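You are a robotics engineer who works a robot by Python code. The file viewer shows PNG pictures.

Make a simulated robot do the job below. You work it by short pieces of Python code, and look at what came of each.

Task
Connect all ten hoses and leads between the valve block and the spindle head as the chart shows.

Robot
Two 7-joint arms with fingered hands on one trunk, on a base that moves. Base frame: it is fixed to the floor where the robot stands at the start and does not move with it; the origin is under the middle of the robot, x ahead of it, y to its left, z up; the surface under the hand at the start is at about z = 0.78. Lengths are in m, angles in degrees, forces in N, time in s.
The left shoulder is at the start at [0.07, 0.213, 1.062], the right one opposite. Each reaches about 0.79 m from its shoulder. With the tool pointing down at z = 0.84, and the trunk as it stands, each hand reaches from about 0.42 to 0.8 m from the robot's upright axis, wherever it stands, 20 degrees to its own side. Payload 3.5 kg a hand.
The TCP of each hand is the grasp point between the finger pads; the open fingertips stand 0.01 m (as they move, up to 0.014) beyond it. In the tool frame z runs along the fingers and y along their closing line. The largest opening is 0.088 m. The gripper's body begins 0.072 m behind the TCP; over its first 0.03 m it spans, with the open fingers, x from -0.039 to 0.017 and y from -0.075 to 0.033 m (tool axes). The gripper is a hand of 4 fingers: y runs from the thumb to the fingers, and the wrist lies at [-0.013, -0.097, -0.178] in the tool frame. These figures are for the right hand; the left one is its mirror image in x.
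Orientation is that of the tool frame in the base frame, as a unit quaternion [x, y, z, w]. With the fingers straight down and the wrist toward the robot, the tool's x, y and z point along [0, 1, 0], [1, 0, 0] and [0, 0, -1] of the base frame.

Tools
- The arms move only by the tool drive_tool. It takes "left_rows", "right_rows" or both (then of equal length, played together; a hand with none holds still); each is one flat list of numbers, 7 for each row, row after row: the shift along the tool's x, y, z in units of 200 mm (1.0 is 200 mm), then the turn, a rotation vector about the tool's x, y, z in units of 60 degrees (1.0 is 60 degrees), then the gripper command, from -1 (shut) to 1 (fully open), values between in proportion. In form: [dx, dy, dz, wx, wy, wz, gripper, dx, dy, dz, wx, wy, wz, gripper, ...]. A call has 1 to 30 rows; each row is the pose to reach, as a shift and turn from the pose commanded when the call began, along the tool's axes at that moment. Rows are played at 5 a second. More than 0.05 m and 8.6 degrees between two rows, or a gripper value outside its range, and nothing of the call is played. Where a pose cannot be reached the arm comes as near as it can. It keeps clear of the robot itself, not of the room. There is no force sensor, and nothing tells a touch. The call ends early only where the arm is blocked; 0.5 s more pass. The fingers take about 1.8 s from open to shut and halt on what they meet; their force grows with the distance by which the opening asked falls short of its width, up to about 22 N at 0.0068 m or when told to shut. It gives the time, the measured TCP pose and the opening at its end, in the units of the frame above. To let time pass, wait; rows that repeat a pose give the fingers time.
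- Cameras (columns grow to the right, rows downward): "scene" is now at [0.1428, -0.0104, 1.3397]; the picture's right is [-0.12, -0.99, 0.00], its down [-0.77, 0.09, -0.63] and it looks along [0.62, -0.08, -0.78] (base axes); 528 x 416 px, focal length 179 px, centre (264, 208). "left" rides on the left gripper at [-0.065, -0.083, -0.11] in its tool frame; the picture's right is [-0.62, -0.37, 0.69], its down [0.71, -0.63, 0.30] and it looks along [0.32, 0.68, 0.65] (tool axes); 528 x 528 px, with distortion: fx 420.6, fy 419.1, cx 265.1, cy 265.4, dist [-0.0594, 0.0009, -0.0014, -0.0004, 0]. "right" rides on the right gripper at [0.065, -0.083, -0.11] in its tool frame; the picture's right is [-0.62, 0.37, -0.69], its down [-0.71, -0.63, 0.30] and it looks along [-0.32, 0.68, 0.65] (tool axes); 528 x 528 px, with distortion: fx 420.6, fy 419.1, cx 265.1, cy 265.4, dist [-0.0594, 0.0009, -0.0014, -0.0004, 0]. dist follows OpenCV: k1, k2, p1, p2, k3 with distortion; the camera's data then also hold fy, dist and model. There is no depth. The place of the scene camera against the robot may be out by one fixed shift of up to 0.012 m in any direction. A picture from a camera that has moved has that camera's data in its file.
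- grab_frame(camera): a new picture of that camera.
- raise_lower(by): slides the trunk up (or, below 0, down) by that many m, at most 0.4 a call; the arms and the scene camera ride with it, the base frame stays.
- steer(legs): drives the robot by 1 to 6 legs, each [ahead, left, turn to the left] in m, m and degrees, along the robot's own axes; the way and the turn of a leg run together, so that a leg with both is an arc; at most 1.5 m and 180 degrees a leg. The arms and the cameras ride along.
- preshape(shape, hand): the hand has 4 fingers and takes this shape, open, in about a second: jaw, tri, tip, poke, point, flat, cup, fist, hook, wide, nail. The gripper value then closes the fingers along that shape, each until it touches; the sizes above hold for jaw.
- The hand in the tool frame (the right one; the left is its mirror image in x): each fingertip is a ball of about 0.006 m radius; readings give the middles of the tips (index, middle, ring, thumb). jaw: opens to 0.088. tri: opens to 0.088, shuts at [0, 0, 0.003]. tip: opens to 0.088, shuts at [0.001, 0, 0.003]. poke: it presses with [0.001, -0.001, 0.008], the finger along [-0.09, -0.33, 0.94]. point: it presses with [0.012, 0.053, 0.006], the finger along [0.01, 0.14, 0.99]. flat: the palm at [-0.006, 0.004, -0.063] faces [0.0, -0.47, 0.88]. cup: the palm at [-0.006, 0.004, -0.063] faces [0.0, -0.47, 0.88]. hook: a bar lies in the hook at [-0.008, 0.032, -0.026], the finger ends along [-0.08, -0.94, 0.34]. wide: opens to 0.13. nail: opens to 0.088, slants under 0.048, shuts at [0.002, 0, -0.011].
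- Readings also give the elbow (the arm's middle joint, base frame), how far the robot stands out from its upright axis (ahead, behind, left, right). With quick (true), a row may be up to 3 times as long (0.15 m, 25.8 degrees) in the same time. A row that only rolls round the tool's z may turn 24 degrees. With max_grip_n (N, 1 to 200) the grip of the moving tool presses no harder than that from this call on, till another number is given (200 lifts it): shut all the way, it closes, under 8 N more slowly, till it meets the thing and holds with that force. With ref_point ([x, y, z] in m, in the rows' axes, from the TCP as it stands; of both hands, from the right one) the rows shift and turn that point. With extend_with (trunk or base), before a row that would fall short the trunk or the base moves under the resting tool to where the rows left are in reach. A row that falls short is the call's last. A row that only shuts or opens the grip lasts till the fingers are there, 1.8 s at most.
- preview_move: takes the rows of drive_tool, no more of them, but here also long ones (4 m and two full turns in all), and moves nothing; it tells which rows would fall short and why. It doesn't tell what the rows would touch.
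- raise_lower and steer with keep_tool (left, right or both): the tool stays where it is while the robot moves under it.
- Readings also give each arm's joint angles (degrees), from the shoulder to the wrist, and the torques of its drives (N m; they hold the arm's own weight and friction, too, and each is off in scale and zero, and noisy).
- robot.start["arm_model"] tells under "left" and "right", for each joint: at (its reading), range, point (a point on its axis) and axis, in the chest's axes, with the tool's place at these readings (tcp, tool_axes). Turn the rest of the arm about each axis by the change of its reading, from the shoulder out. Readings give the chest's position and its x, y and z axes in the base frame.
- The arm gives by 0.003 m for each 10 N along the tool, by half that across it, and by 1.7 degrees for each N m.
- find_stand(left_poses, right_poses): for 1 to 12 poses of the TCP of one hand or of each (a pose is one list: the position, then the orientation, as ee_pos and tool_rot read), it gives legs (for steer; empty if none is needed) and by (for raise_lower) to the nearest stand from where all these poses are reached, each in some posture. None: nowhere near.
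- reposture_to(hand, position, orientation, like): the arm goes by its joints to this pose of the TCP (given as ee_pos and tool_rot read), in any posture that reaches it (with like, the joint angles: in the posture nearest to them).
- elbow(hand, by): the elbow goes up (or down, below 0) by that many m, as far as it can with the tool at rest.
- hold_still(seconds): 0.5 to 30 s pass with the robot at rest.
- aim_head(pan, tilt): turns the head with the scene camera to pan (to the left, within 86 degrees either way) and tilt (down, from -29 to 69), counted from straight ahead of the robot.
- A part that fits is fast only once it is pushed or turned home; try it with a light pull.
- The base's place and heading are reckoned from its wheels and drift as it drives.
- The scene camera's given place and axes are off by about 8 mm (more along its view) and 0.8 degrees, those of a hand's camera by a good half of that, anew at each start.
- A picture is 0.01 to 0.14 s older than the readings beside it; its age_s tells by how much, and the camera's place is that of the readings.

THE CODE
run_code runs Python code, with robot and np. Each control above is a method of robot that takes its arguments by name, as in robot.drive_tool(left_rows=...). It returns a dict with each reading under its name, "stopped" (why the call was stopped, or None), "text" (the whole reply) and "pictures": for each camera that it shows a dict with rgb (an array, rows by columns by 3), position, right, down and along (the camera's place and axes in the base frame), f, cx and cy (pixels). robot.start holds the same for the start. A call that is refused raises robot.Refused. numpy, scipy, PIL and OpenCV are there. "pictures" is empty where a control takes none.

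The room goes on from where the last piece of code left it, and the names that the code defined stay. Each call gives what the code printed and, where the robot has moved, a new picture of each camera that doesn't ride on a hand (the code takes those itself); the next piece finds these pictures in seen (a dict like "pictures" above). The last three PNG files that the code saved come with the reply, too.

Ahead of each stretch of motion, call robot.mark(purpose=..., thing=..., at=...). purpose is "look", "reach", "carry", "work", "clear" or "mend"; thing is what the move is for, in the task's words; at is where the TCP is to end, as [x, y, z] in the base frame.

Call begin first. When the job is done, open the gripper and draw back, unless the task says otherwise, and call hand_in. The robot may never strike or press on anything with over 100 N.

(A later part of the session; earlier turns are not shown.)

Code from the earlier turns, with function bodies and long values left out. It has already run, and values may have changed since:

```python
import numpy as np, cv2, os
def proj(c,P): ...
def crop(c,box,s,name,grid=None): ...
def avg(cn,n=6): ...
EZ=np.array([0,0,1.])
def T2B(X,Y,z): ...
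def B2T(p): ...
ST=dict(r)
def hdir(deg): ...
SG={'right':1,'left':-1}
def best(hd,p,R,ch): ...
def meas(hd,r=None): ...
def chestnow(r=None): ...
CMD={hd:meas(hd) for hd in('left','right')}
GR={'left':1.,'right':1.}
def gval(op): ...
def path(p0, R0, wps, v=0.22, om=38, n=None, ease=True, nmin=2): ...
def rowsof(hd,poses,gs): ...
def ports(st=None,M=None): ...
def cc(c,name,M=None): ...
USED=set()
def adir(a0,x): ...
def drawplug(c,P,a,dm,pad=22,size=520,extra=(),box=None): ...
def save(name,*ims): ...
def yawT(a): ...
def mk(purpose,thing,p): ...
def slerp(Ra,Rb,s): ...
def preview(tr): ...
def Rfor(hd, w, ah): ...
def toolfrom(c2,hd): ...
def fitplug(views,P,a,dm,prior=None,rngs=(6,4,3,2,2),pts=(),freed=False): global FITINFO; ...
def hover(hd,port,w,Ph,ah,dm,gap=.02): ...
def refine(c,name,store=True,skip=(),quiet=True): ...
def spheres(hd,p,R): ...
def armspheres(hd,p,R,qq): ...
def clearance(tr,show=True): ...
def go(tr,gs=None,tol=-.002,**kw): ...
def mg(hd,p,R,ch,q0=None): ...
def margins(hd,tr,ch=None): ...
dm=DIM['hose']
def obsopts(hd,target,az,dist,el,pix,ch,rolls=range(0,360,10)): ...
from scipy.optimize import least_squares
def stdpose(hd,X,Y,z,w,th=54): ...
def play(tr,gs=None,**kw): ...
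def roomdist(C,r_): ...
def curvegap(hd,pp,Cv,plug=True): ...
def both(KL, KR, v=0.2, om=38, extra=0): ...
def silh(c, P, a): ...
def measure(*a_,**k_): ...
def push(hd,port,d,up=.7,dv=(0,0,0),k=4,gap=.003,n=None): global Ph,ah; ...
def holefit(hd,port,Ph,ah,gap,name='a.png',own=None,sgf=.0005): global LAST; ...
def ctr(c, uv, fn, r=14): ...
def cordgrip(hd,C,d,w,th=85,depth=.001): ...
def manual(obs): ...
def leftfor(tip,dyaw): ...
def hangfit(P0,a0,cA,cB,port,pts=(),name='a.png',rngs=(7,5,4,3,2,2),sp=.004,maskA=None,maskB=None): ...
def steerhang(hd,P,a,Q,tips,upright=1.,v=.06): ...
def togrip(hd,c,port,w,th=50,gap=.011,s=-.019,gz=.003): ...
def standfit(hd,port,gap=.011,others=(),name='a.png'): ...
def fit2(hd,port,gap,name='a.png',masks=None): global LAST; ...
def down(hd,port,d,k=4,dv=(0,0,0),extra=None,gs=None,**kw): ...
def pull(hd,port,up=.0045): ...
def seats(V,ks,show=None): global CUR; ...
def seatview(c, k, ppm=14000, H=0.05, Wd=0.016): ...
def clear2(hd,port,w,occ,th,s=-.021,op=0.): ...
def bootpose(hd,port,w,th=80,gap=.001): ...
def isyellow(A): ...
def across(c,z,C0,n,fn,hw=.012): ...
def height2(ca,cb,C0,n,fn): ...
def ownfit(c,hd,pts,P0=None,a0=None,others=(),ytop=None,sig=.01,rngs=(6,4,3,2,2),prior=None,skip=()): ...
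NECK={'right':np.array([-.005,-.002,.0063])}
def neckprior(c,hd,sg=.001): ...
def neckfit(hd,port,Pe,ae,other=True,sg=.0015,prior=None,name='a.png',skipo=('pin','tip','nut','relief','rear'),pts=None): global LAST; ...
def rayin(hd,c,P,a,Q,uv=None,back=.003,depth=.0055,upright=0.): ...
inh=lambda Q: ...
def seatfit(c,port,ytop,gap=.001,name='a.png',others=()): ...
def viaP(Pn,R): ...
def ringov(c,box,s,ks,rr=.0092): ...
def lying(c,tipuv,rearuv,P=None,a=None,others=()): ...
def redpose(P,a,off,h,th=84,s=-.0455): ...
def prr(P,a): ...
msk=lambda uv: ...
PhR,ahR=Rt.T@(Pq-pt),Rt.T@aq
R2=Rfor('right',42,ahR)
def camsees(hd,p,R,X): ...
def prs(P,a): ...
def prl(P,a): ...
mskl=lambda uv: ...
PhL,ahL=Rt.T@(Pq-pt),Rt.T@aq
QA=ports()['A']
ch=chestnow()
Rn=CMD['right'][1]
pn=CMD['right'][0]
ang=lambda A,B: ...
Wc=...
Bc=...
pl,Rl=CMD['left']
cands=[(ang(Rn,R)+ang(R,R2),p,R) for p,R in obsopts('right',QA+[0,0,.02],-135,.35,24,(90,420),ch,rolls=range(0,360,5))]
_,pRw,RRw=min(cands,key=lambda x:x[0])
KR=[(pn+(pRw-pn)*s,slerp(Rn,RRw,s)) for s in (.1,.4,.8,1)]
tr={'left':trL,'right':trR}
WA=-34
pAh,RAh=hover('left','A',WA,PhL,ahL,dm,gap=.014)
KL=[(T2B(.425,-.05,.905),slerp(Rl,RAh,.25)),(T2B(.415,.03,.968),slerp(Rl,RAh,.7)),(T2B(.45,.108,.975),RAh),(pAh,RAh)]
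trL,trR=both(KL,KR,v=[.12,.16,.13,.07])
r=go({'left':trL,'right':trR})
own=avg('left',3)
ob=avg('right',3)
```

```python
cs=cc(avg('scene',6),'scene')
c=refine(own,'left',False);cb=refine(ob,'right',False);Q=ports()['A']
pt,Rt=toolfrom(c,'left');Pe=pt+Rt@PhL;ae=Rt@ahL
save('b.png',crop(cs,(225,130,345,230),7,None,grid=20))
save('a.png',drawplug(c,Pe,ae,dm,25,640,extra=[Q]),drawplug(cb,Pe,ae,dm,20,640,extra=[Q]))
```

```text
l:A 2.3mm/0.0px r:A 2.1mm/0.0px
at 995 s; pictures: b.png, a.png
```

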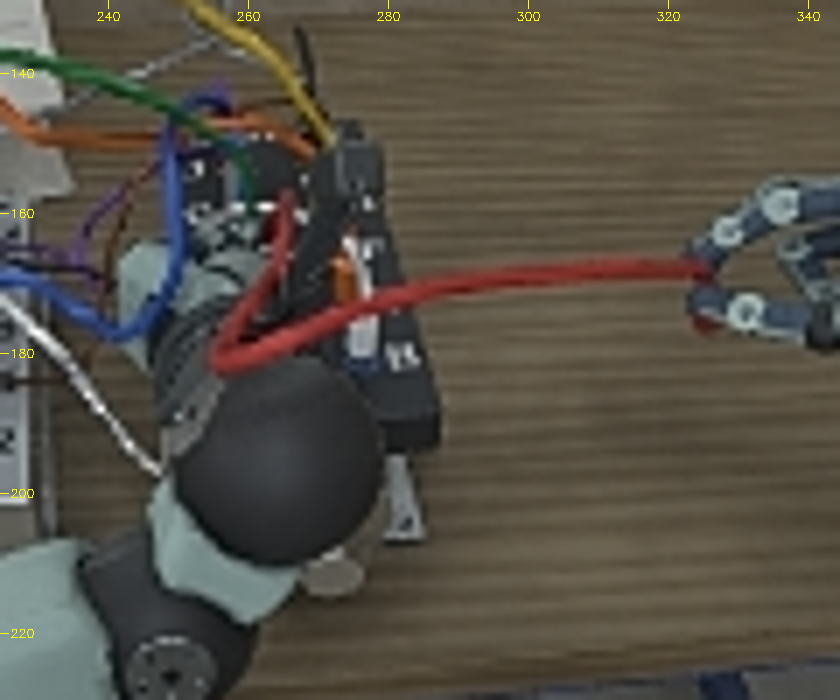

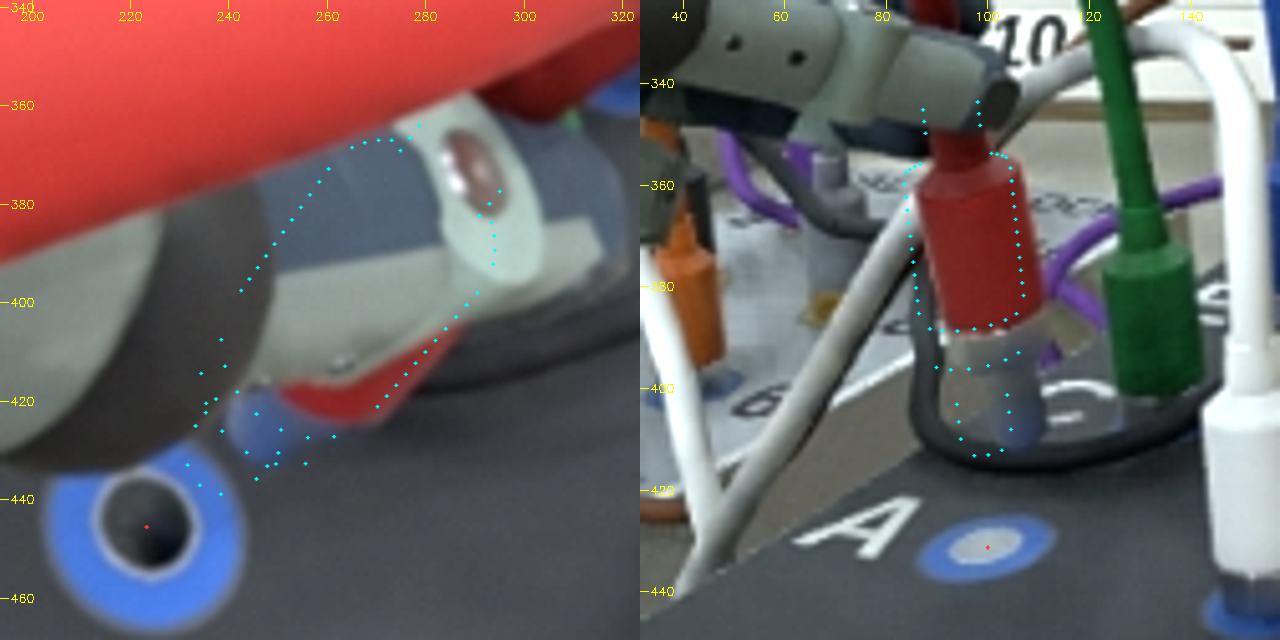

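```python
def fit2v(c,cb,P,a,pts,hd='left',mask=None,prior=None,name='a.png',maskb=None,skipb=()):
    pt,Rt=toolfrom(c,hd)
    if pts:
        s=least_squares(lambda x:np.concatenate([(proj(cam,P+x[:3]+adir(a,x[3:]*30)*s_)-np.array(uv)) for cam,s_,uv in pts]+[x[:3]/.02,x[3:]*30/.5]),np.zeros(5),x_scale=.001)
        P,a=P+s.x[:3],adir(a,s.x[3:]*30)
    P,a=fitplug([(c,mask,[]),(cb,maskb,list(skipb))],P,a,dm,prior,rngs=(4,3,2,2))
    Ph_,ah_=Rt.T@(P-pt),Rt.T@a
    print('in hand',(Ph_*1e3).round(1),'theta',round(np.degrees(np.arctan2(-ah_[0]*SG[hd],ah_[2])),1),'ay',ah_[1].round(3),'neck',((Ph_-ah_*.0375)*1e3).round(1),FITINFO)
    print('gap',round((P[2]-Q[2])*1e3,1),'tip-Q',(B2T(P+a*dm[0]-Q)*1e3).round(1),'tilt',np.degrees(B2T(a)[:2]).round(1),'give',(B2T(pt-CMD[hd][0])*1e3).round(1))
    save(name,drawplug(c,P,a,dm,25,640,extra=[Q]),drawplug(cb,P,a,dm,20,640,extra=[Q]));return P,a
mskl=lambda uv:(uv[:,1]<np.interp(uv[:,0],[225,238,245,262,285,300],[434,424,419,417,406,402]))
P,a=fit2v(c,cb,Pe,ae,[(c,.0135,(247,426)),(cb,.0135,(106,408.5)),(cb,-.006,(100,385)),(cb,-.0275,(96.5,359))],mask=mskl,skipb=['relief'])
for cam,nm in((cs,'scene'),(cb,'right')):print(nm,proj(cam,c['position']))
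```

```text
in hand [39.5  4.7 24.3] theta 62.8 ay 0.202 neck [ 6.8 -2.9  7.5] [20, 50]
gap 30.0 tip-Q [ 7.  -2.4 14.6] tilt [ 6.9 -0.1] give [ 0.8 -1.1  1.5]
scene [270.4281 154.0949]
right [-62.8482 171.1518]
at 995 s; pictures: a.png
```

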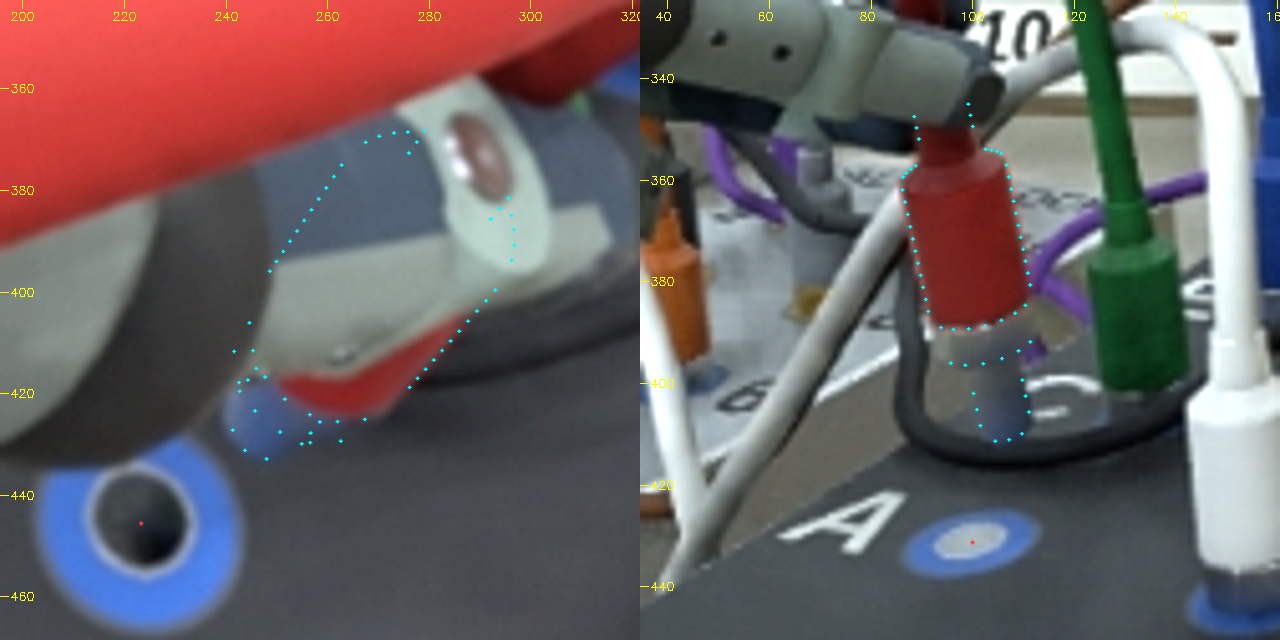

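```python
tr,Pe,ae=steerhang('left',P,a,Q,[(0,0,.009),(0,0,.0045)],upright=.55,v=.04)
mk('carry','red hose to port A',tr[-1][0])
r=play({'left':tr})
t0=np.array(ST['left_joint torques'])
Qold=Q.copy()
own=avg('left',3);ob=avg('right',3);c=refine(own,'left',False);cb=refine(ob,'right',False)
P,a=fit2v(c,cb,Pe,ae,None,mask=mskl,skipb=['relief'])
```

```text
l:A 2.9mm/0.0px r:A 1.9mm/0.0px in hand [39.   4.3 23.6] theta 63.7 ay 0.18 neck [ 5.9 -2.4  7.2] [21, 52]
gap 20.8 tip-Q [-0.3 -0.5  5.3] tilt [ 1.5 -0.7] give [ 1.6 -1.5  1.4]
at 996 s; pictures: scene, a.png
```

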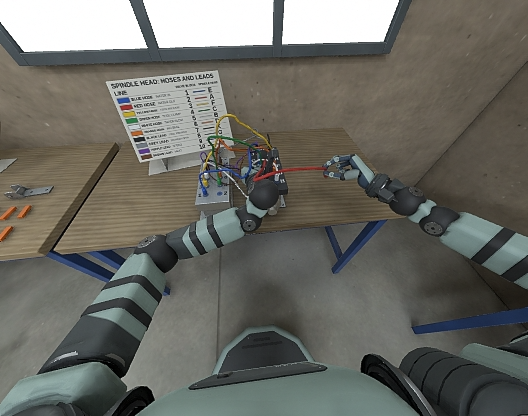

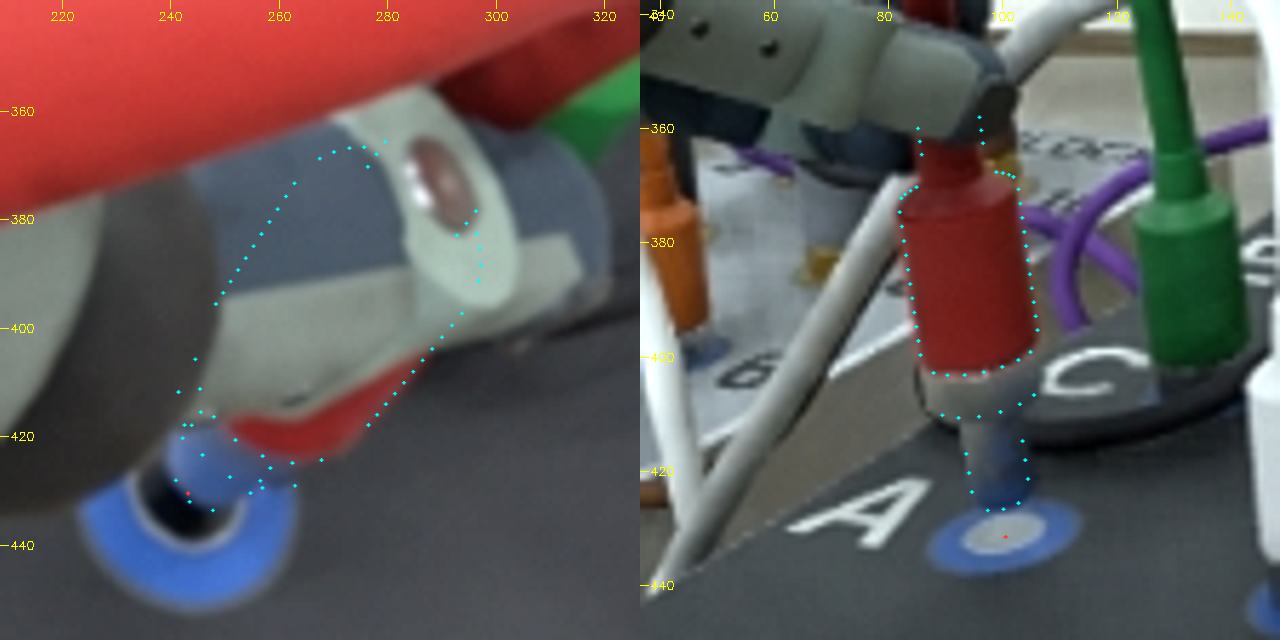

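```python
down('left','A',.0115,k=4,dv=(.0004,.0005,0))
own=avg('left',2);ob=avg('right',3);cb0=cb;c0_=c
c=refine(own,'left',False);cb=refine(ob,'right',False)
P,a=fit2v(c,cb,P-[0,0,.009],a,None,mask=mskl,skipb=['relief','tip'],prior=inh(Q))
```

```text
F [0.2 0.5 4. ] 0.0
left no rings r:A 1.2mm/0.0px in hand [36.9  4.4 25.3] theta 63.3 ay 0.092 neck [3.5 1.  8.5] [15, 47]
gap 10.7 tip-Q [-0.8 -1.1 -4.7] tilt [-0.5 -5.5] give [-1.  -0.3  1.7]
at 997 s; pictures: scene, a.png
```

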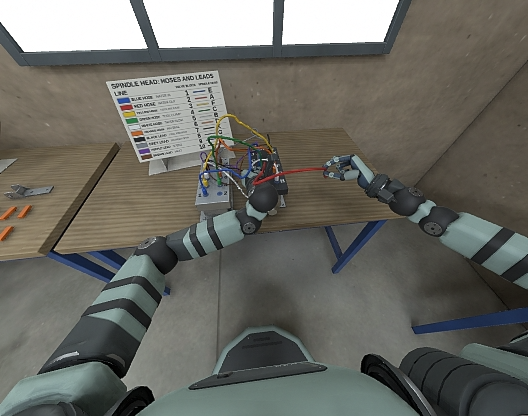

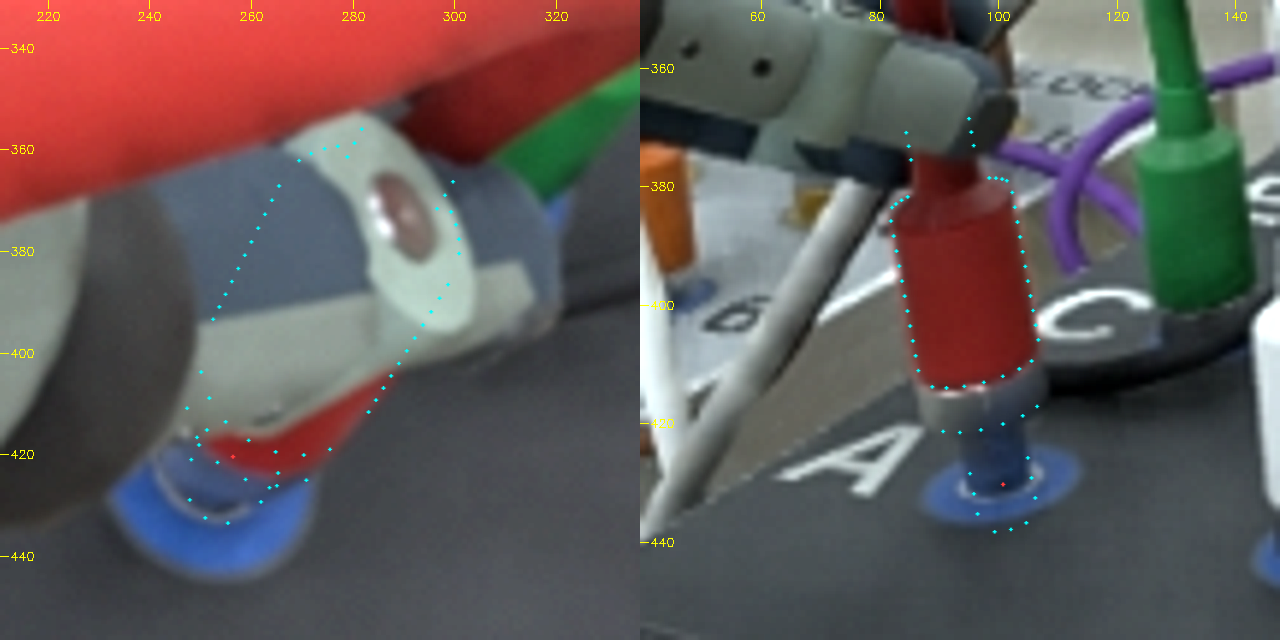

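```python
manual([(cc(own,'left'),{'A':(252.3,422)},.7),(cc(ob,'right'),{'A':(100.3,430)},.5),(cs,{'2':(219.8,193.2)},.4)]);Q=ports()['A']
down('left','A',.011,k=4,dv=(.0015,-.0012,0),max_grip_n=18)
own=avg('left',2);ob=avg('right',3)
c=refine(own,'left',False);cb=refine(ob,'right',False)
P,a=fit2v(c,cb,Q+[0,0,.006],-EZ,None,mask=mskl,skipb=['relief','tip','pin'],prior=inh(Q))
```

```text
[-7.2  6.3  0.1  0.1  0.1 17. ] [-0.1 -0.9  1.2  2.8 -1.9  0.6 -0.1  0.1 -0.6]
F [ 2.4 -0.4  9.7] 0.0
left no rings right no rings in hand [36.2  3.1 20.6] theta 66.3 ay 0.11 neck [ 2.1 -1.   5.6] [14, 43]
gap 5.5 tip-Q [-1.  -0.7 -9.9] tilt [-2.3 -3.2] give [-0.3  0.4  4.7]
at 999 s; pictures: scene, a.png
```

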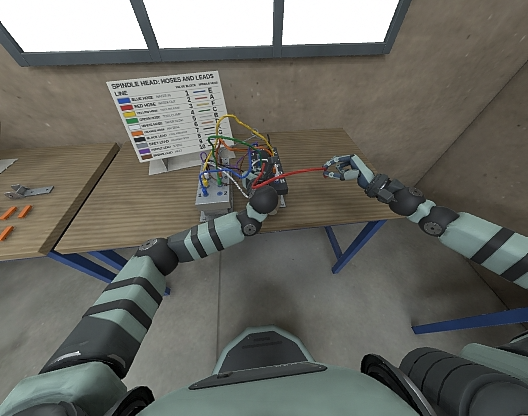

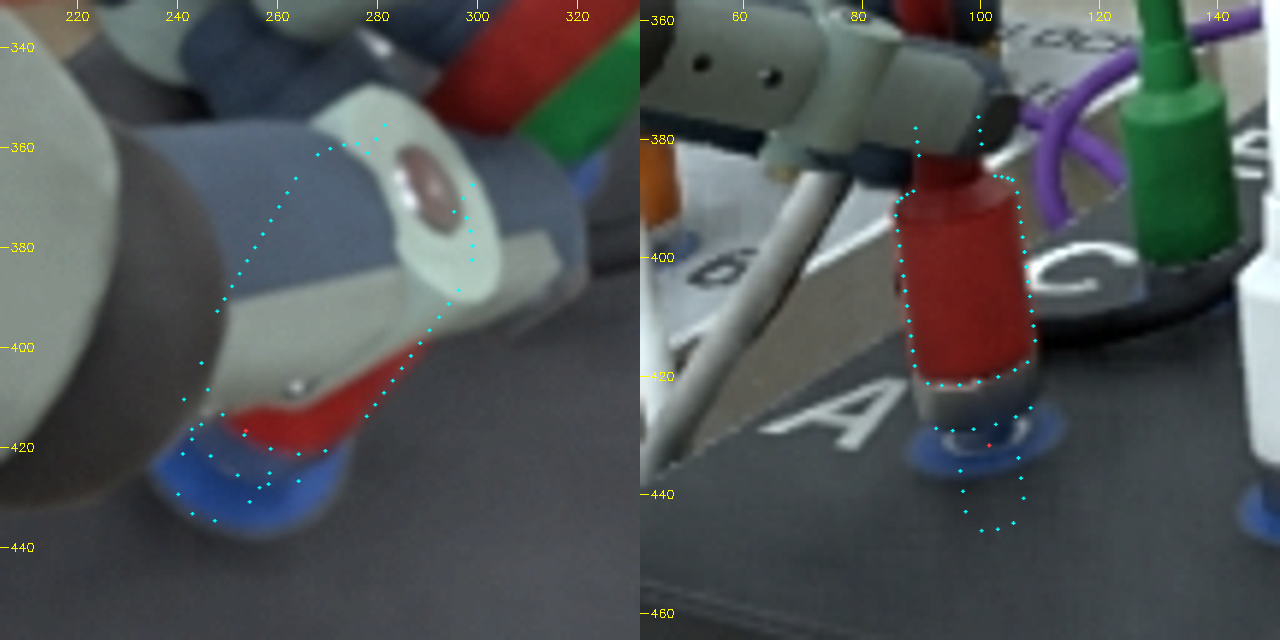

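```python
down('left','A',.011,k=4)
own=avg('left',2);ob=avg('right',3)
c=refine(own,'left',False);cb=refine(ob,'right',False)
P,a=fit2v(c,cb,Q+[0,0,.001],-EZ,None,mask=mskl,skipb=['relief','tip','pin'],prior=inh(Q))
save('b.png',*[seatview(cb,k,ppm=9000) for k in ('A','B','C','D','E','F')])
```

```text
F [ 2.6 -0.1 20.4] 0.0
left no rings right no rings in hand [34.6  4.2 21.9] theta 64.9 ay 0.132 neck [ 1.  -0.7  6.1] [8, 43]
gap 1.4 tip-Q [  0.6  -0.2 -14.1] tilt [-0.1 -3.2] give [-1.8  1.1 10.7]
at 1001 s; pictures: scene, a.png, b.png
```

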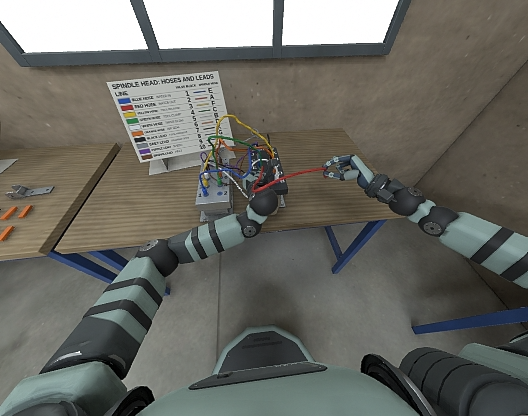

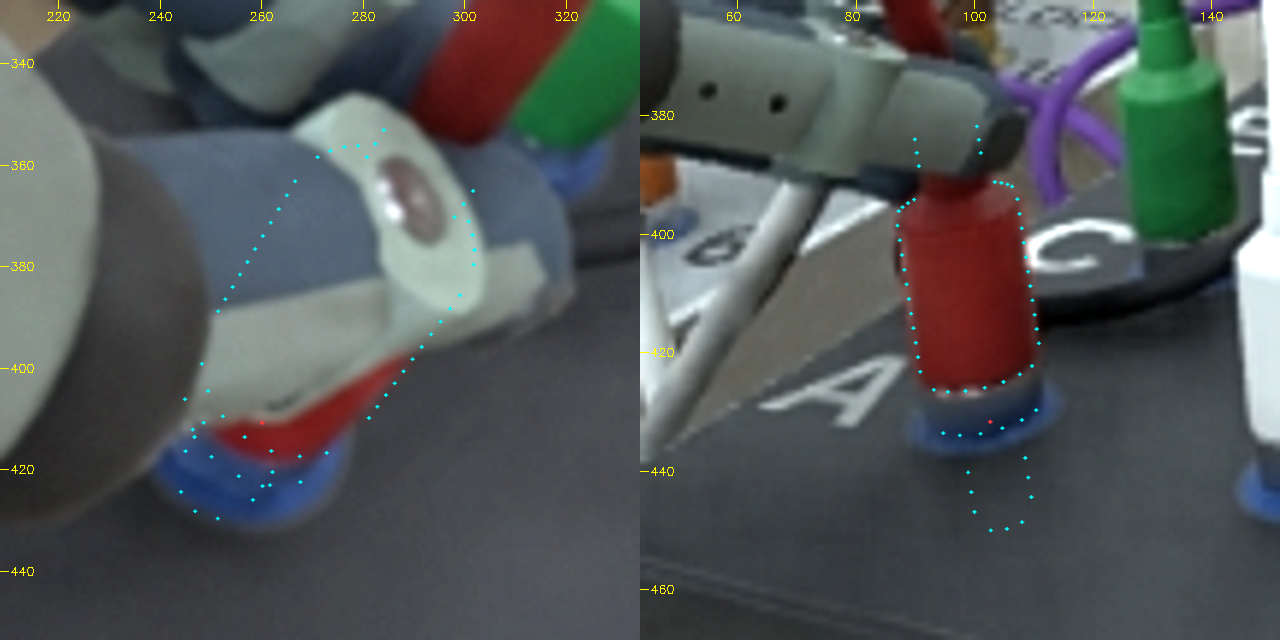

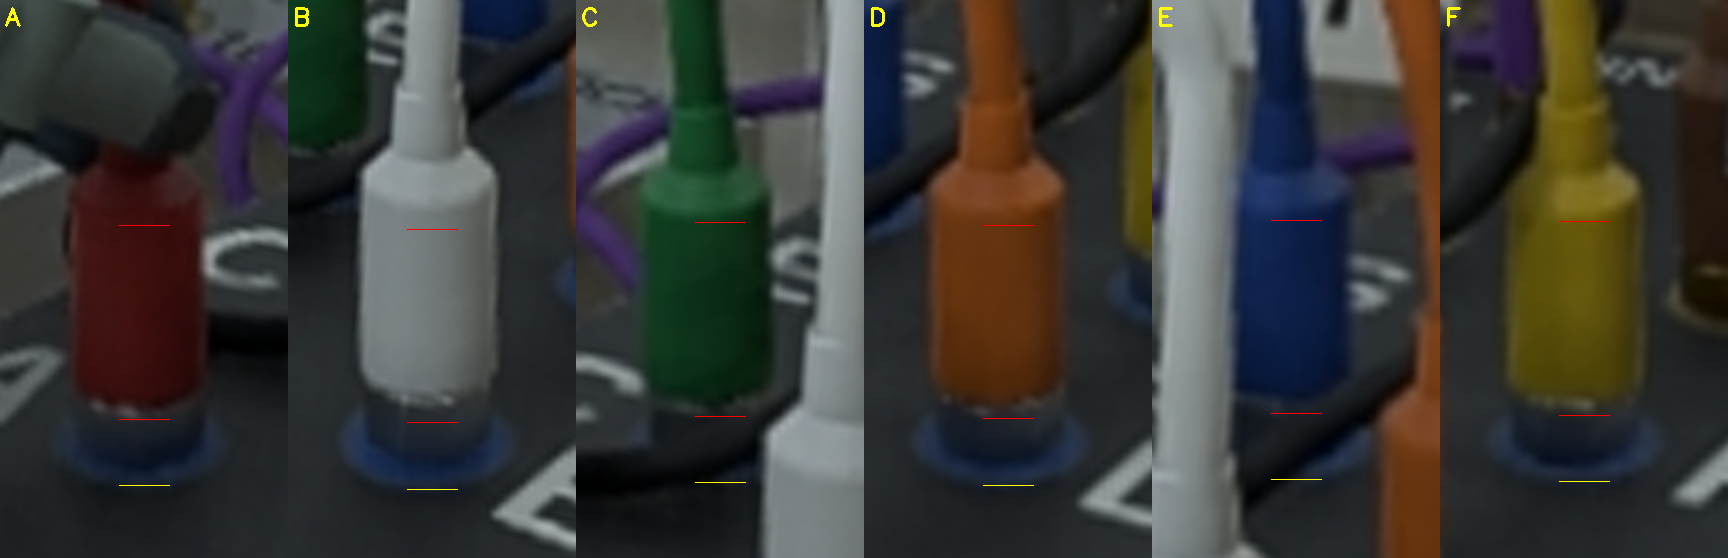

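```python
pull('left','A',up=.0045)
cb=cc(avg('right',6),'right');c=cc(avg('left',2),'left')
print((meas('left')[0]-CMD['left'][0])*1e3)
save('b.png',*[seatview(cb,k,ppm=9000) for k in ('A','B','C','D','E','F')])
cs=cc(avg('scene',4),'scene')
save('a.png',c['rgb'],cb['rgb'],crop(cs,(225,120,345,230),4.8,None,grid=20))
```

```text
pull F [ 2.4 -1.5 -9.1] 0.0
[ 0.6504 -0.8968 -4.4   ]
at 1002 s; pictures: scene, b.png, a.png
```

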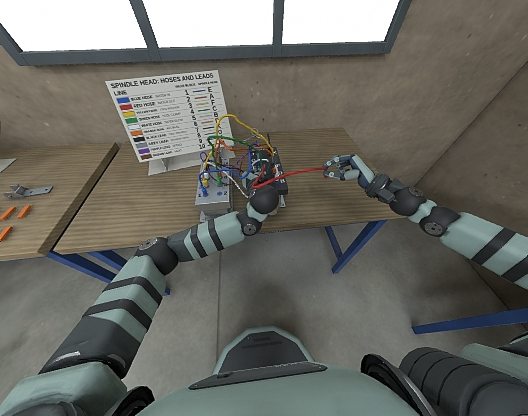

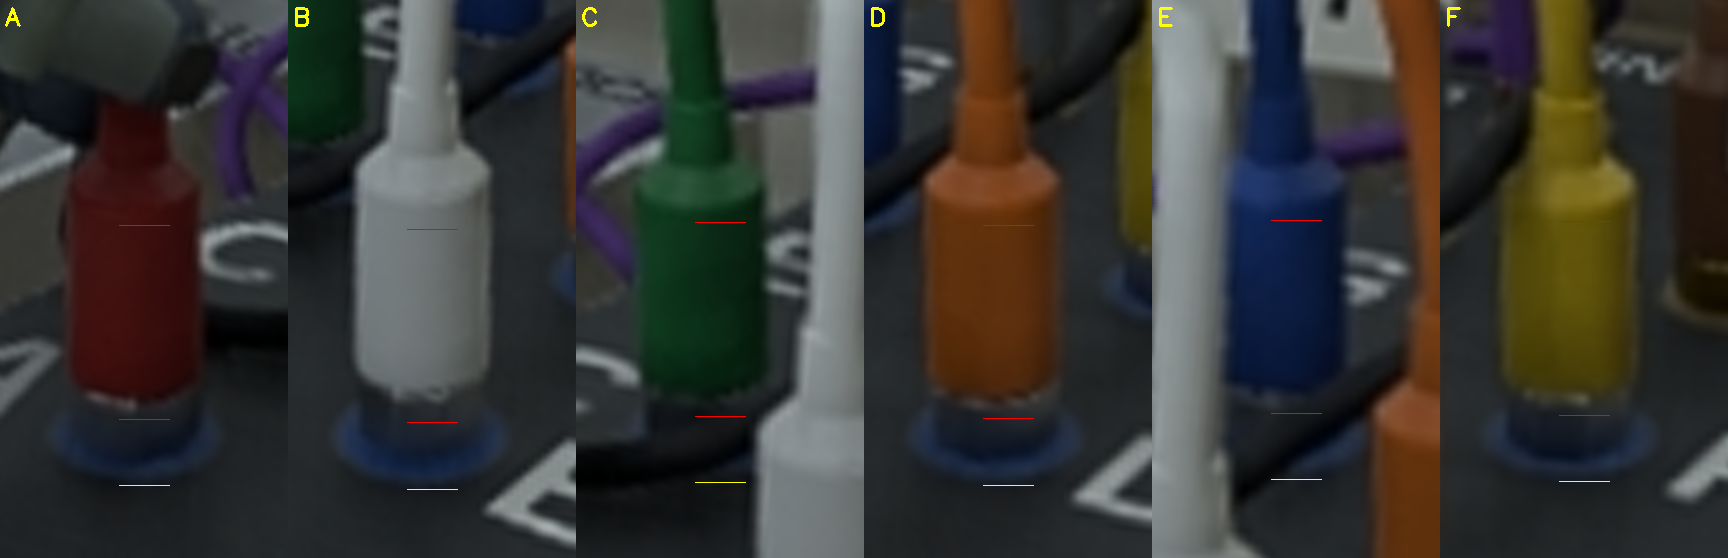

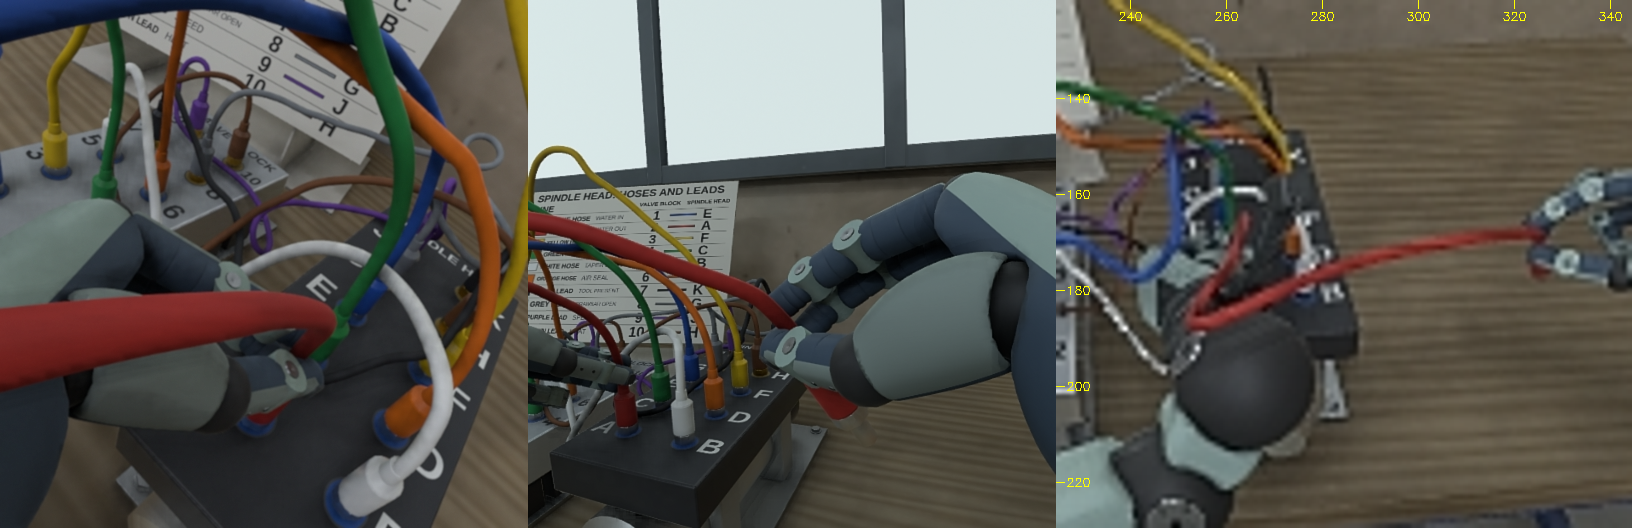

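```python
USED.add('A') if isinstance(USED,set) else USED.append('A')
print(B2T(c['position']),yawT(RRw[:,2]))
p0,R0_=CMD['right'];pU=T2B(.385,.07,1.235)
trR=path(p0,R0_,[(T2B(.375,-.01,1.14),R0_),(pU,R0_)],v=.15)
pl,Rl=CMD['left'];trL=[(pl-[0,0,.004],Rl)]*len(trR)
mk('carry','red hose to port 2',pU)
print(margins('right',trR))
r=go({'left':trL,'right':trR},{'left':[gval(.024)]*len(trR)},tol=-.01)
cs=cc(avg('scene',4),'scene');c=cc(avg('left',2),'left');cb=cc(avg('right',2),'right')
save('a.png',crop(cs,(200,40,380,230),4,None,grid=20));save('b.png',c['rgb'],cb['rgb'])
```

```text
[0.3899 0.1136 1.057 ] 69.31822700433975
[28, 27, 25, 24, 23, 23, 23, 25, 27, 28, 29]
rows 11 near: {'l-spindle': (24, 0), 'l-plugs': (7, 0)}
at 1005 s; pictures: scene, a.png, b.png
```

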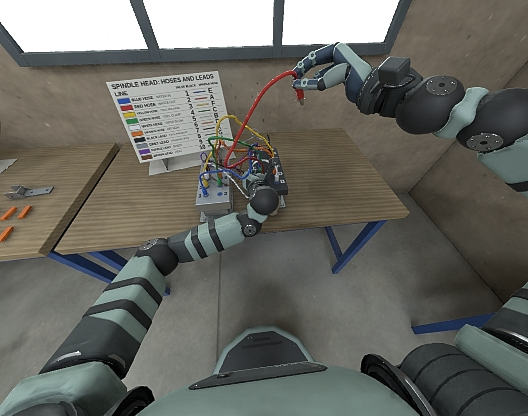

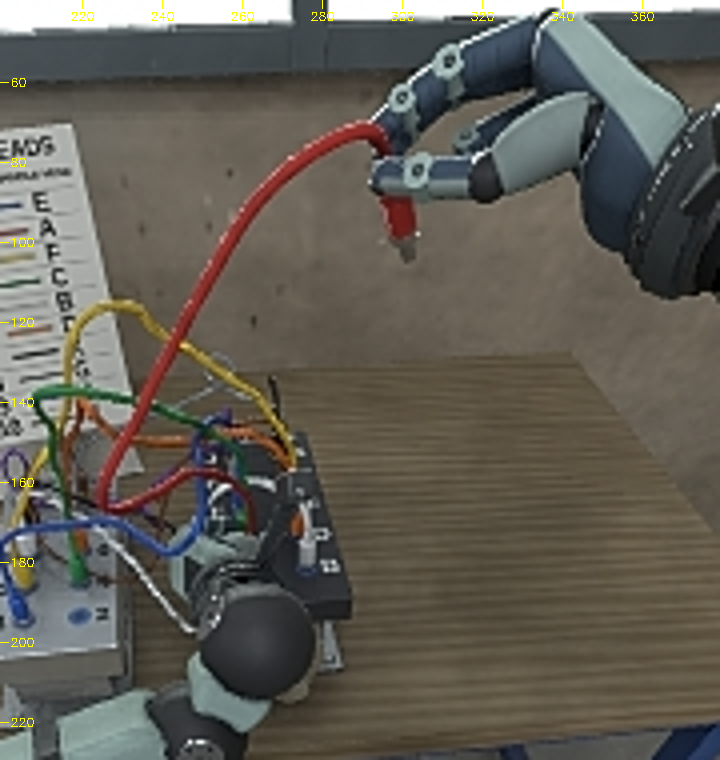

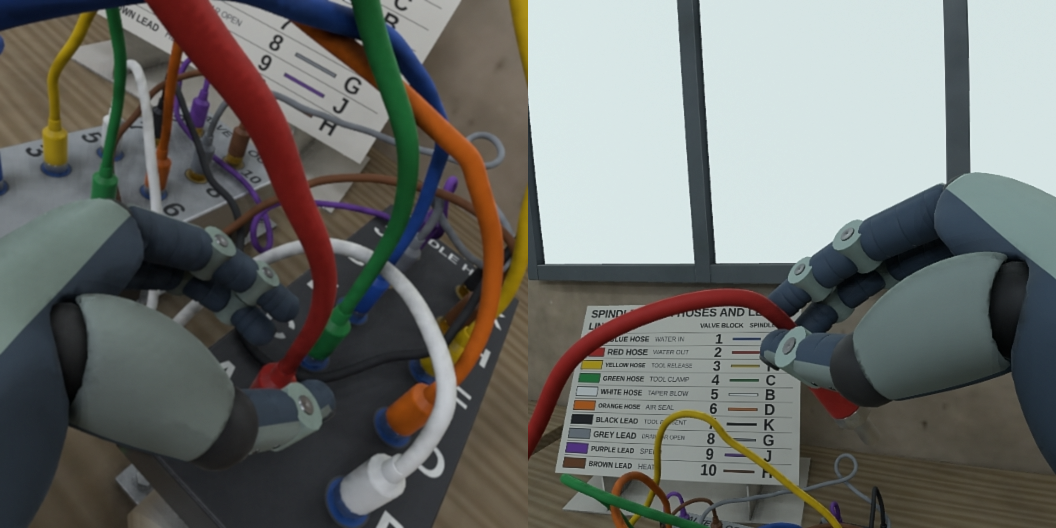

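```python
cs=cc(avg('scene',12),'scene');c=cc(avg('left',3),'left')
save('a.png',crop(cs,(195,130,285,200),12,None,grid=10));save('b.png',crop(c,(0,0,400,200),3,None,grid=50))
```

```text
at 1005 s; pictures: a.png, b.png
```

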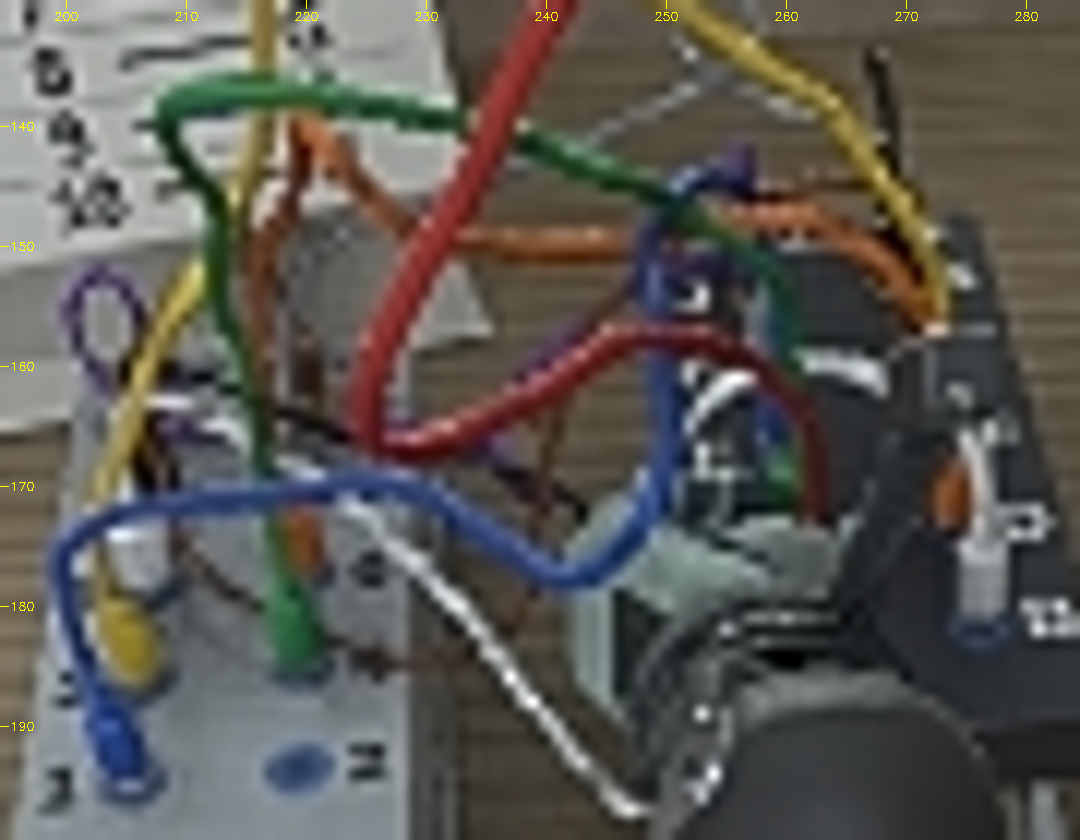

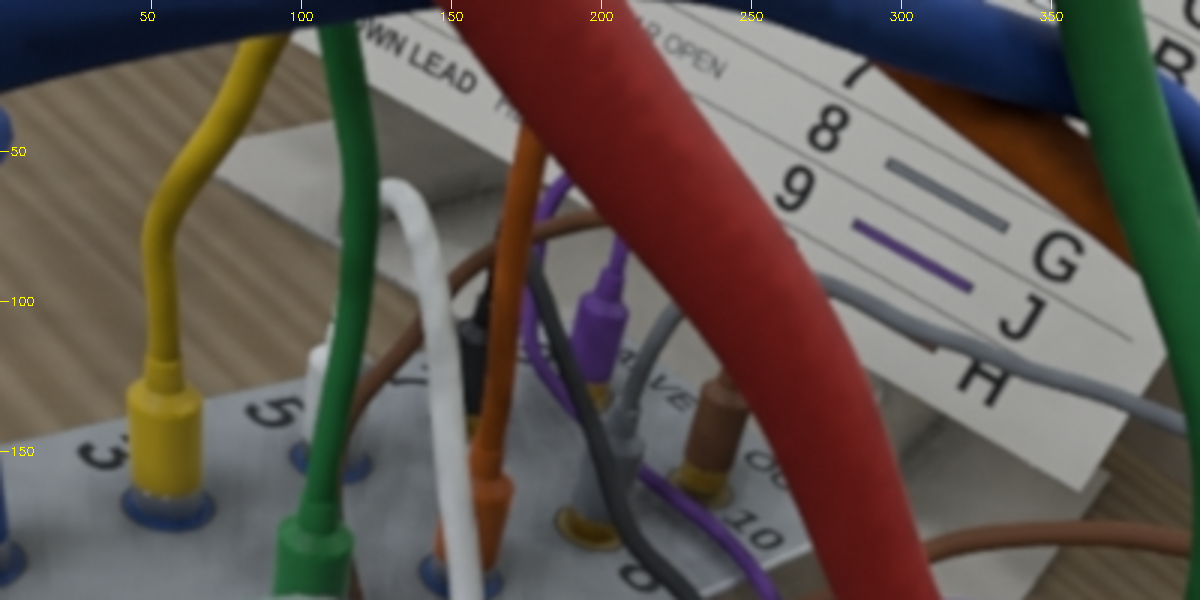

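```python
Q2=ports()['2'];ch=chestnow()
# refit the plug in the right hand
cr=cc(avg('right',4),'right');pt,Rt=toolfrom(cr,'right')
Pq,aq=fitplug([(cr,msk,[])],pt+Rt@PhR,Rt@ahR,dm,lambda P,a:(Rt.T@(P-a*.0375-pt)-NECK['right'])/.002,rngs=(6,4,3,2,2))
print(Rt.T@(Pq-pt)*1e3,Rt.T@aq,FITINFO);save('a.png',drawplug(cr,Pq,aq,dm,30,600))
for w in (30,36,42,48,55):
    p,R=hover('right','2',w,PhR,ahR,dm,gap=.014);m_,q=best('right',p,R,ch)
    print(w,round(m_),curvegap('right',(p,R),Bc[:,:3],False),curvegap('right',(p-[0,0,.03],R),Bc[:,:3],False),curvegap('right',(p-[0,0,.03],R),Wc[:,:3],False),{k:round(v*1e3) for k,v in roomdist(*armspheres('right',p-[0,0,.033],R,q)).items() if v<.03})
W2=42;p2h,R2h=hover('right','2',W2,PhR,ahR,dm,gap=.014)
SR=armspheres('right',p2h,R2h,best('right',p2h,R2h,ch)[1]);Rn=CMD['left'][1];res=[]
for az in (112,122,132):
  for el in (18,25):
    for dist in (.28,.34):
      for pix in ((440,420),(330,470),(430,120),(200,90),(460,250)):
        for p,R in obsopts('left',Q2+[0,0,.02],az,dist,el,pix,ch,rolls=range(0,360,15)):
            cost=ang(Rn,R)
            if cost>70:continue
            m_=mg('left',p,R,ch)
            if m_<12:continue
            C,r_=spheres('left',p,R);d=min(roomdist(C,r_).values());g=(np.linalg.norm(C[:,None]-SR[0][None],axis=2)-r_[:,None]-SR[1][None]).min()
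            if d<.03 or g<.04:continue
            res.append((round(cost),az,el,dist,pix,m_,round(d*1e3),round(g*1e3),B2T(p).round(2),round(yawT(R[:,2])),p,R))
res.sort(key=lambda x:x[0]);print(len(res))
for x in res[:25]:print(x[:-2])
```

```text
[-42.2767  -6.4857   1.6288] [-0.9899 -0.1409  0.0179] [22]
30 21 16 16 36 {'valve': 14, 'plugs': 20}
36 25 16 16 32 {'valve': 14, 'plugs': 21}
42 28 17 17 28 {'valve': 14, 'plugs': 19}
48 31 18 19 26 {'valve': 15, 'plugs': 17}
55 35 20 20 19 {'valve': 15, 'plugs': 15}
183
(30, 132, 25, 0.28, (440, 420), 27, 58, 111, array([0.41, 0.42, 0.9 ]), -58)
(30, 132, 25, 0.34, (440, 420), 22, 103, 158, array([0.38, 0.46, 0.93]), -58)
(32, 132, 25, 0.28, (440, 420), 22, 52, 112, array([0.4 , 0.41, 0.89]), -52)
(34, 132, 25, 0.28, (440, 420), 33, 67, 110, array([0.42, 0.42, 0.91]), -63)
(34, 132, 25, 0.34, (440, 420), 27, 119, 161, array([0.39, 0.46, 0.94]), -63)
(35, 132, 18, 0.28, (440, 420), 33, 55, 118, array([0.41, 0.42, 0.89]), -59)
(35, 132, 18, 0.34, (440, 420), 28, 78, 165, array([0.38, 0.46, 0.91]), -59)
(36, 132, 18, 0.28, (440, 420), 27, 43, 118, array([0.4 , 0.41, 0.88]), -54)
(36, 132, 18, 0.34, (440, 420), 22, 62, 160, array([0.37, 0.46, 0.9 ]), -54)
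(37, 122, 25, 0.28, (440, 420), 38, 62, 114, array([0.43, 0.43, 0.9 ]), -66)
(37, 122, 25, 0.34, (440, 420), 35, 98, 165, array([0.4 , 0.47, 0.92]), -66)
(38, 122, 25, 0.28, (440, 420), 32, 55, 114, array([0.42, 0.42, 0.89]), -60)
(40, 132, 18, 0.28, (440, 420), 39, 59, 116, array([0.42, 0.42, 0.9 ]), -64)
(40, 132, 18, 0.34, (440, 420), 34, 99, 167, array([0.38, 0.46, 0.92]), -64)
(40, 132, 25, 0.28, (330, 470), 29, 65, 93, array([0.43, 0.41, 0.93]), -53)
(40, 132, 25, 0.34, (330, 470), 22, 115, 141, array([0.39, 0.45, 0.95]), -53)
(41, 122, 25, 0.28, (440, 420), 45, 67, 114, array([0.44, 0.43, 0.91]), -71)
(41, 122, 25, 0.34, (440, 420), 42, 116, 164, array([0.41, 0.47, 0.93]), -71)
(41, 132, 25, 0.28, (460, 250), 31, 52, 119, array([0.38, 0.41, 0.88]), -78)
(42, 122, 18, 0.28, (440, 420), 38, 40, 121, array([0.42, 0.42, 0.88]), -62)
(42, 122, 18, 0.28, (440, 420), 45, 54, 121, array([0.44, 0.43, 0.88]), -68)
(42, 122, 18, 0.34, (440, 420), 35, 59, 171, array([0.39, 0.47, 0.89]), -62)
(42, 122, 18, 0.34, (440, 420), 42, 73, 171, array([0.4 , 0.48, 0.9 ]), -68)
(42, 132, 18, 0.28, (440, 420), 22, 34, 118, array([0.39, 0.41, 0.87]), -48)
(42, 132, 18, 0.34, (440, 420), 16, 60, 154, array([0.35, 0.45, 0.89]), -48)
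at 1005 s; pictures: a.png
```

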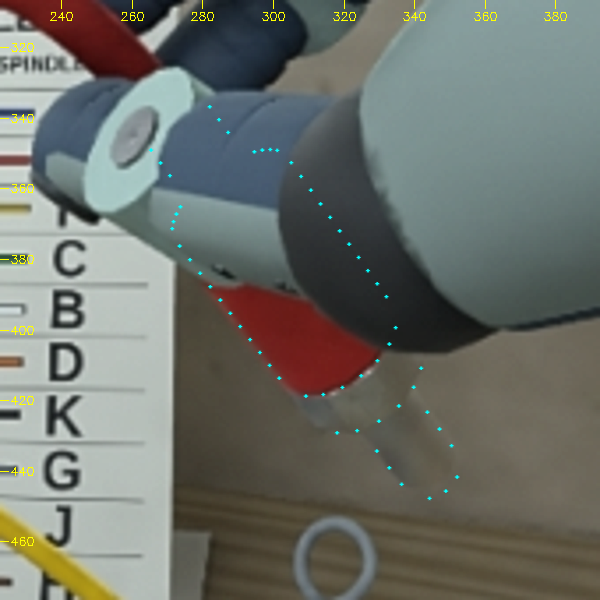

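```python
ah_=ahR+Rt.T@aq;ah_/=np.linalg.norm(ah_);PhR=NECK['right']+ah_*.0375;ahR=ah_
W2=42;p2h,R2h=hover('right','2',W2,PhR,ahR,dm,gap=.016)
cands=[(ang(Rn,R)-.3*mg('left',p,R,ch),p,R) for p,R in obsopts('left',Q2+[0,0,.02],121,.28,23,(435,420),ch,rolls=range(0,360,5)) if ang(Rn,R)<60]
_,pLo,RLo=min(cands,key=lambda x:x[0]);print(B2T(pLo),yawT(RLo[:,2]),mg('left',pLo,RLo,ch))
pl,Rl=CMD['left'];pr_,Rr=CMD['right']
Rmid=stdpose('left',0,0,0,-72,th=80)[1]
KL=[(pl+hdir(160)*.045+[0,0,.002],Rl),(T2B(.375,.15,.925),slerp(Rl,Rmid,.6)),(T2B(.355,.26,.905),Rmid),(T2B(.39,.385,.90),slerp(Rmid,RLo,.6)),(pLo,RLo),(pLo,RLo),(pLo,RLo)]
KR=[(pr_+T2B(-.004,.004,0),Rr),(T2B(.37,.095,1.225),slerp(Rr,R2h,.1)),(T2B(.35,.13,1.19),slerp(Rr,R2h,.3)),(T2B(.335,.17,1.125),slerp(Rr,R2h,.6)),(T2B(.335,.21,1.04),slerp(Rr,R2h,.85)),(T2B(.365,.245,.96),R2h),(p2h+T2B(-.045,-.015,.004),R2h)]
trL,trR=both(KL,KR,v=[.1,.16,.2,.2,.18,.15,.1])
tr={'left':trL,'right':trR};clearance(tr);print(preview(tr),margins('left',trL),margins('right',trR))
print([curvegap('left',pp,Bc[:,:3],False) for pp in trL]);print([curvegap('left',pp,Wc[:,:3],False) for pp in trL]);print([curvegap('right',pp,Bc[:,:3],False) for pp in trR])
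```

```text
[0.4358 0.4259 0.8953] -67.79487599982507 41
rows 24 near: {'l-spindle': (26, 0), 'l-plugs': (9, 0)}
right hand would fall short: row 15, 16, 17, 18, 19, 20, 21, 22, 23, 24 (row 15: the arm would meet the robot's body; short by 0.027 m and 3.0 degrees; the last pose is in reach with the trunk moved by 0.1 m; with extend_with the robot looks for a place from which the rows are in reach)
left fingertips at the last pose, as now bent (base frame): [[0.562, 0.274, 0.896], [0.558, 0.273, 0.882], [0.526, 0.322, 0.879], [0.526, 0.271, 0.902]]
right fingertips at the last pose, as now bent (base frame): [[0.499, 0.122, 0.945], [0.499, 0.12, 0.93], [0.442, 0.104, 0.921], [0.491, 0.135, 0.936]]
False [23, 20, 17, 19, 26, 22, 19, 16, 15, 17, 18, 22, 28, 33, 39, 42, 42, 42, 42, 42, 42, 42, 42, 42] [29, 29, 29, 27, 26, 24, 22, 18, 14, 11, 8, 6, 5, 5, -99, -99, -99, -99, -99, -99, -99, -99, -99, -99]
[13, 19, 18, 23, 36, 48, 57, 72, 84, 78, 71, 71, 75, 81, 91, 93, 93, 93, 93, 93, 93, 93, 93, 93]
[1, 7, 19, 32, 46, 58, 61, 66, 88, 117, 147, 178, 202, 217, 228, 233, 233, 233, 233, 233, 233, 233, 233, 233]
[196, 195, 195, 194, 190, 186, 180, 171, 158, 144, 129, 110, 89, 65, 38, 22, 21, 24, 32, 34, 36, 39, 37, 36]
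at 1005 s; pictures: scene
```

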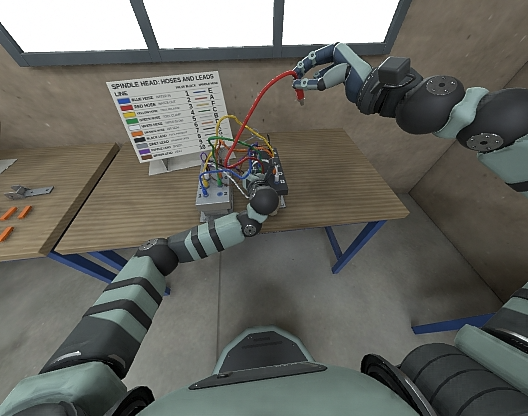

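```python
def pv(hd,tr):
    idx=np.unique(np.linspace(0,len(tr)-1,min(len(tr),28)).round().astype(int));v=[tr[i] for i in idx]
    t=robot.preview_move(**{hd+'_rows':rowsof(hd,v,[GR[hd]]*len(v))})['text'];return 'ok' if t.startswith('every row') else t.split('\n')[0][:260]
for w in (42,50,58,65):
    ph_,Rh_=hover('right','2',w,PhR,ahR,dm,gap=.016)
    Rm=Rfor('right',82,ahR)
    tr=path(pr_,Rr,[(T2B(.365,.13,1.16),slerp(Rr,Rm,.5)),(T2B(.35,.22,1.03),Rm),(T2B(.385,.255,.955),slerp(Rm,Rh_,.3)),(ph_+T2B(-.04,-.012,.004),slerp(Rm,Rh_,.8)),(ph_,Rh_),(ph_-[0,0,.04],Rh_)])
    print(w,pv('right',tr),len(tr));print(margins('right',tr),[curvegap('right',pp,Bc[:,:3],False) for pp in tr]);clearance({'right':tr,'left':[(pLo,RLo)]})
```

```text
42 right hand would fall short: row 6, 7, 8, 9, 10, 11, 12, 13, 14, 15 (row 6: the arm would meet the other arm; short by 0.004 m and 0.0 degrees; the last pose is in reach with the trunk moved by 0.05 m; with extend_with the robot looks for a place from which th 15
[28, 24, 20, 17, 15, 15, 17, 21, 28, 34, 25, 18, 26, 24, 23] [186, 160, 126, 88, 48, 11, -10, -8, 21, 31, 34, 36, 17, 17, 19]
rows 15 near: {'r-valve': (8, 14), 'r-plugs': (19, 14)}
50 right hand would fall short: row 6, 7, 8, 9, 10, 11, 12, 13, 14 (row 6: the arm would meet the other arm; short by 0.011 m and 1.0 degrees; the last pose is in reach with the trunk moved by 0.05 m; with extend_with the robot looks for a place from which the ro 14
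[28, 24, 19, 16, 15, 15, 18, 23, 30, 36, 32, 32, 30, 29] [186, 159, 124, 85, 44, 7, -10, -3, 24, 34, 35, 19, 19, 21]
rows 14 near: {'r-valve': (8, 13), 'r-plugs': (16, 13)}
58 right hand would fall short: row 7, 8, 9, 10, 11, 12, 13, 14 (row 7: the arm would meet the other arm; short by 0.041 m and 4.0 degrees; the last pose is in reach with the trunk moved by 0.05 m; with extend_with the robot looks for a place from which the rows  14
[28, 24, 20, 17, 15, 15, 17, 21, 28, 35, 42, 37, 35, 34] [186, 161, 127, 90, 51, 14, -7, -10, 17, 33, 35, 21, 21, 23]
rows 14 near: {'r-valve': (8, 13), 'r-plugs': (14, 13)}
65 right hand would fall short: row 7, 8, 9, 10, 11, 12, 13, 14 (row 7: the arm would meet the other arm; short by 0.036 m and 4.0 degrees; another posture of the arm reaches the last pose; with extend_with the robot looks for a place from which the rows are in r 14
[28, 24, 20, 17, 15, 15, 17, 20, 27, 35, 44, 39, 38, 37] [186, 162, 129, 92, 55, 18, -8, -13, 11, 32, 35, 23, 23, 24]
rows 14 near: {'r-valve': (9, 13), 'r-plugs': (12, 13)}
at 1005 s; pictures: scene
```

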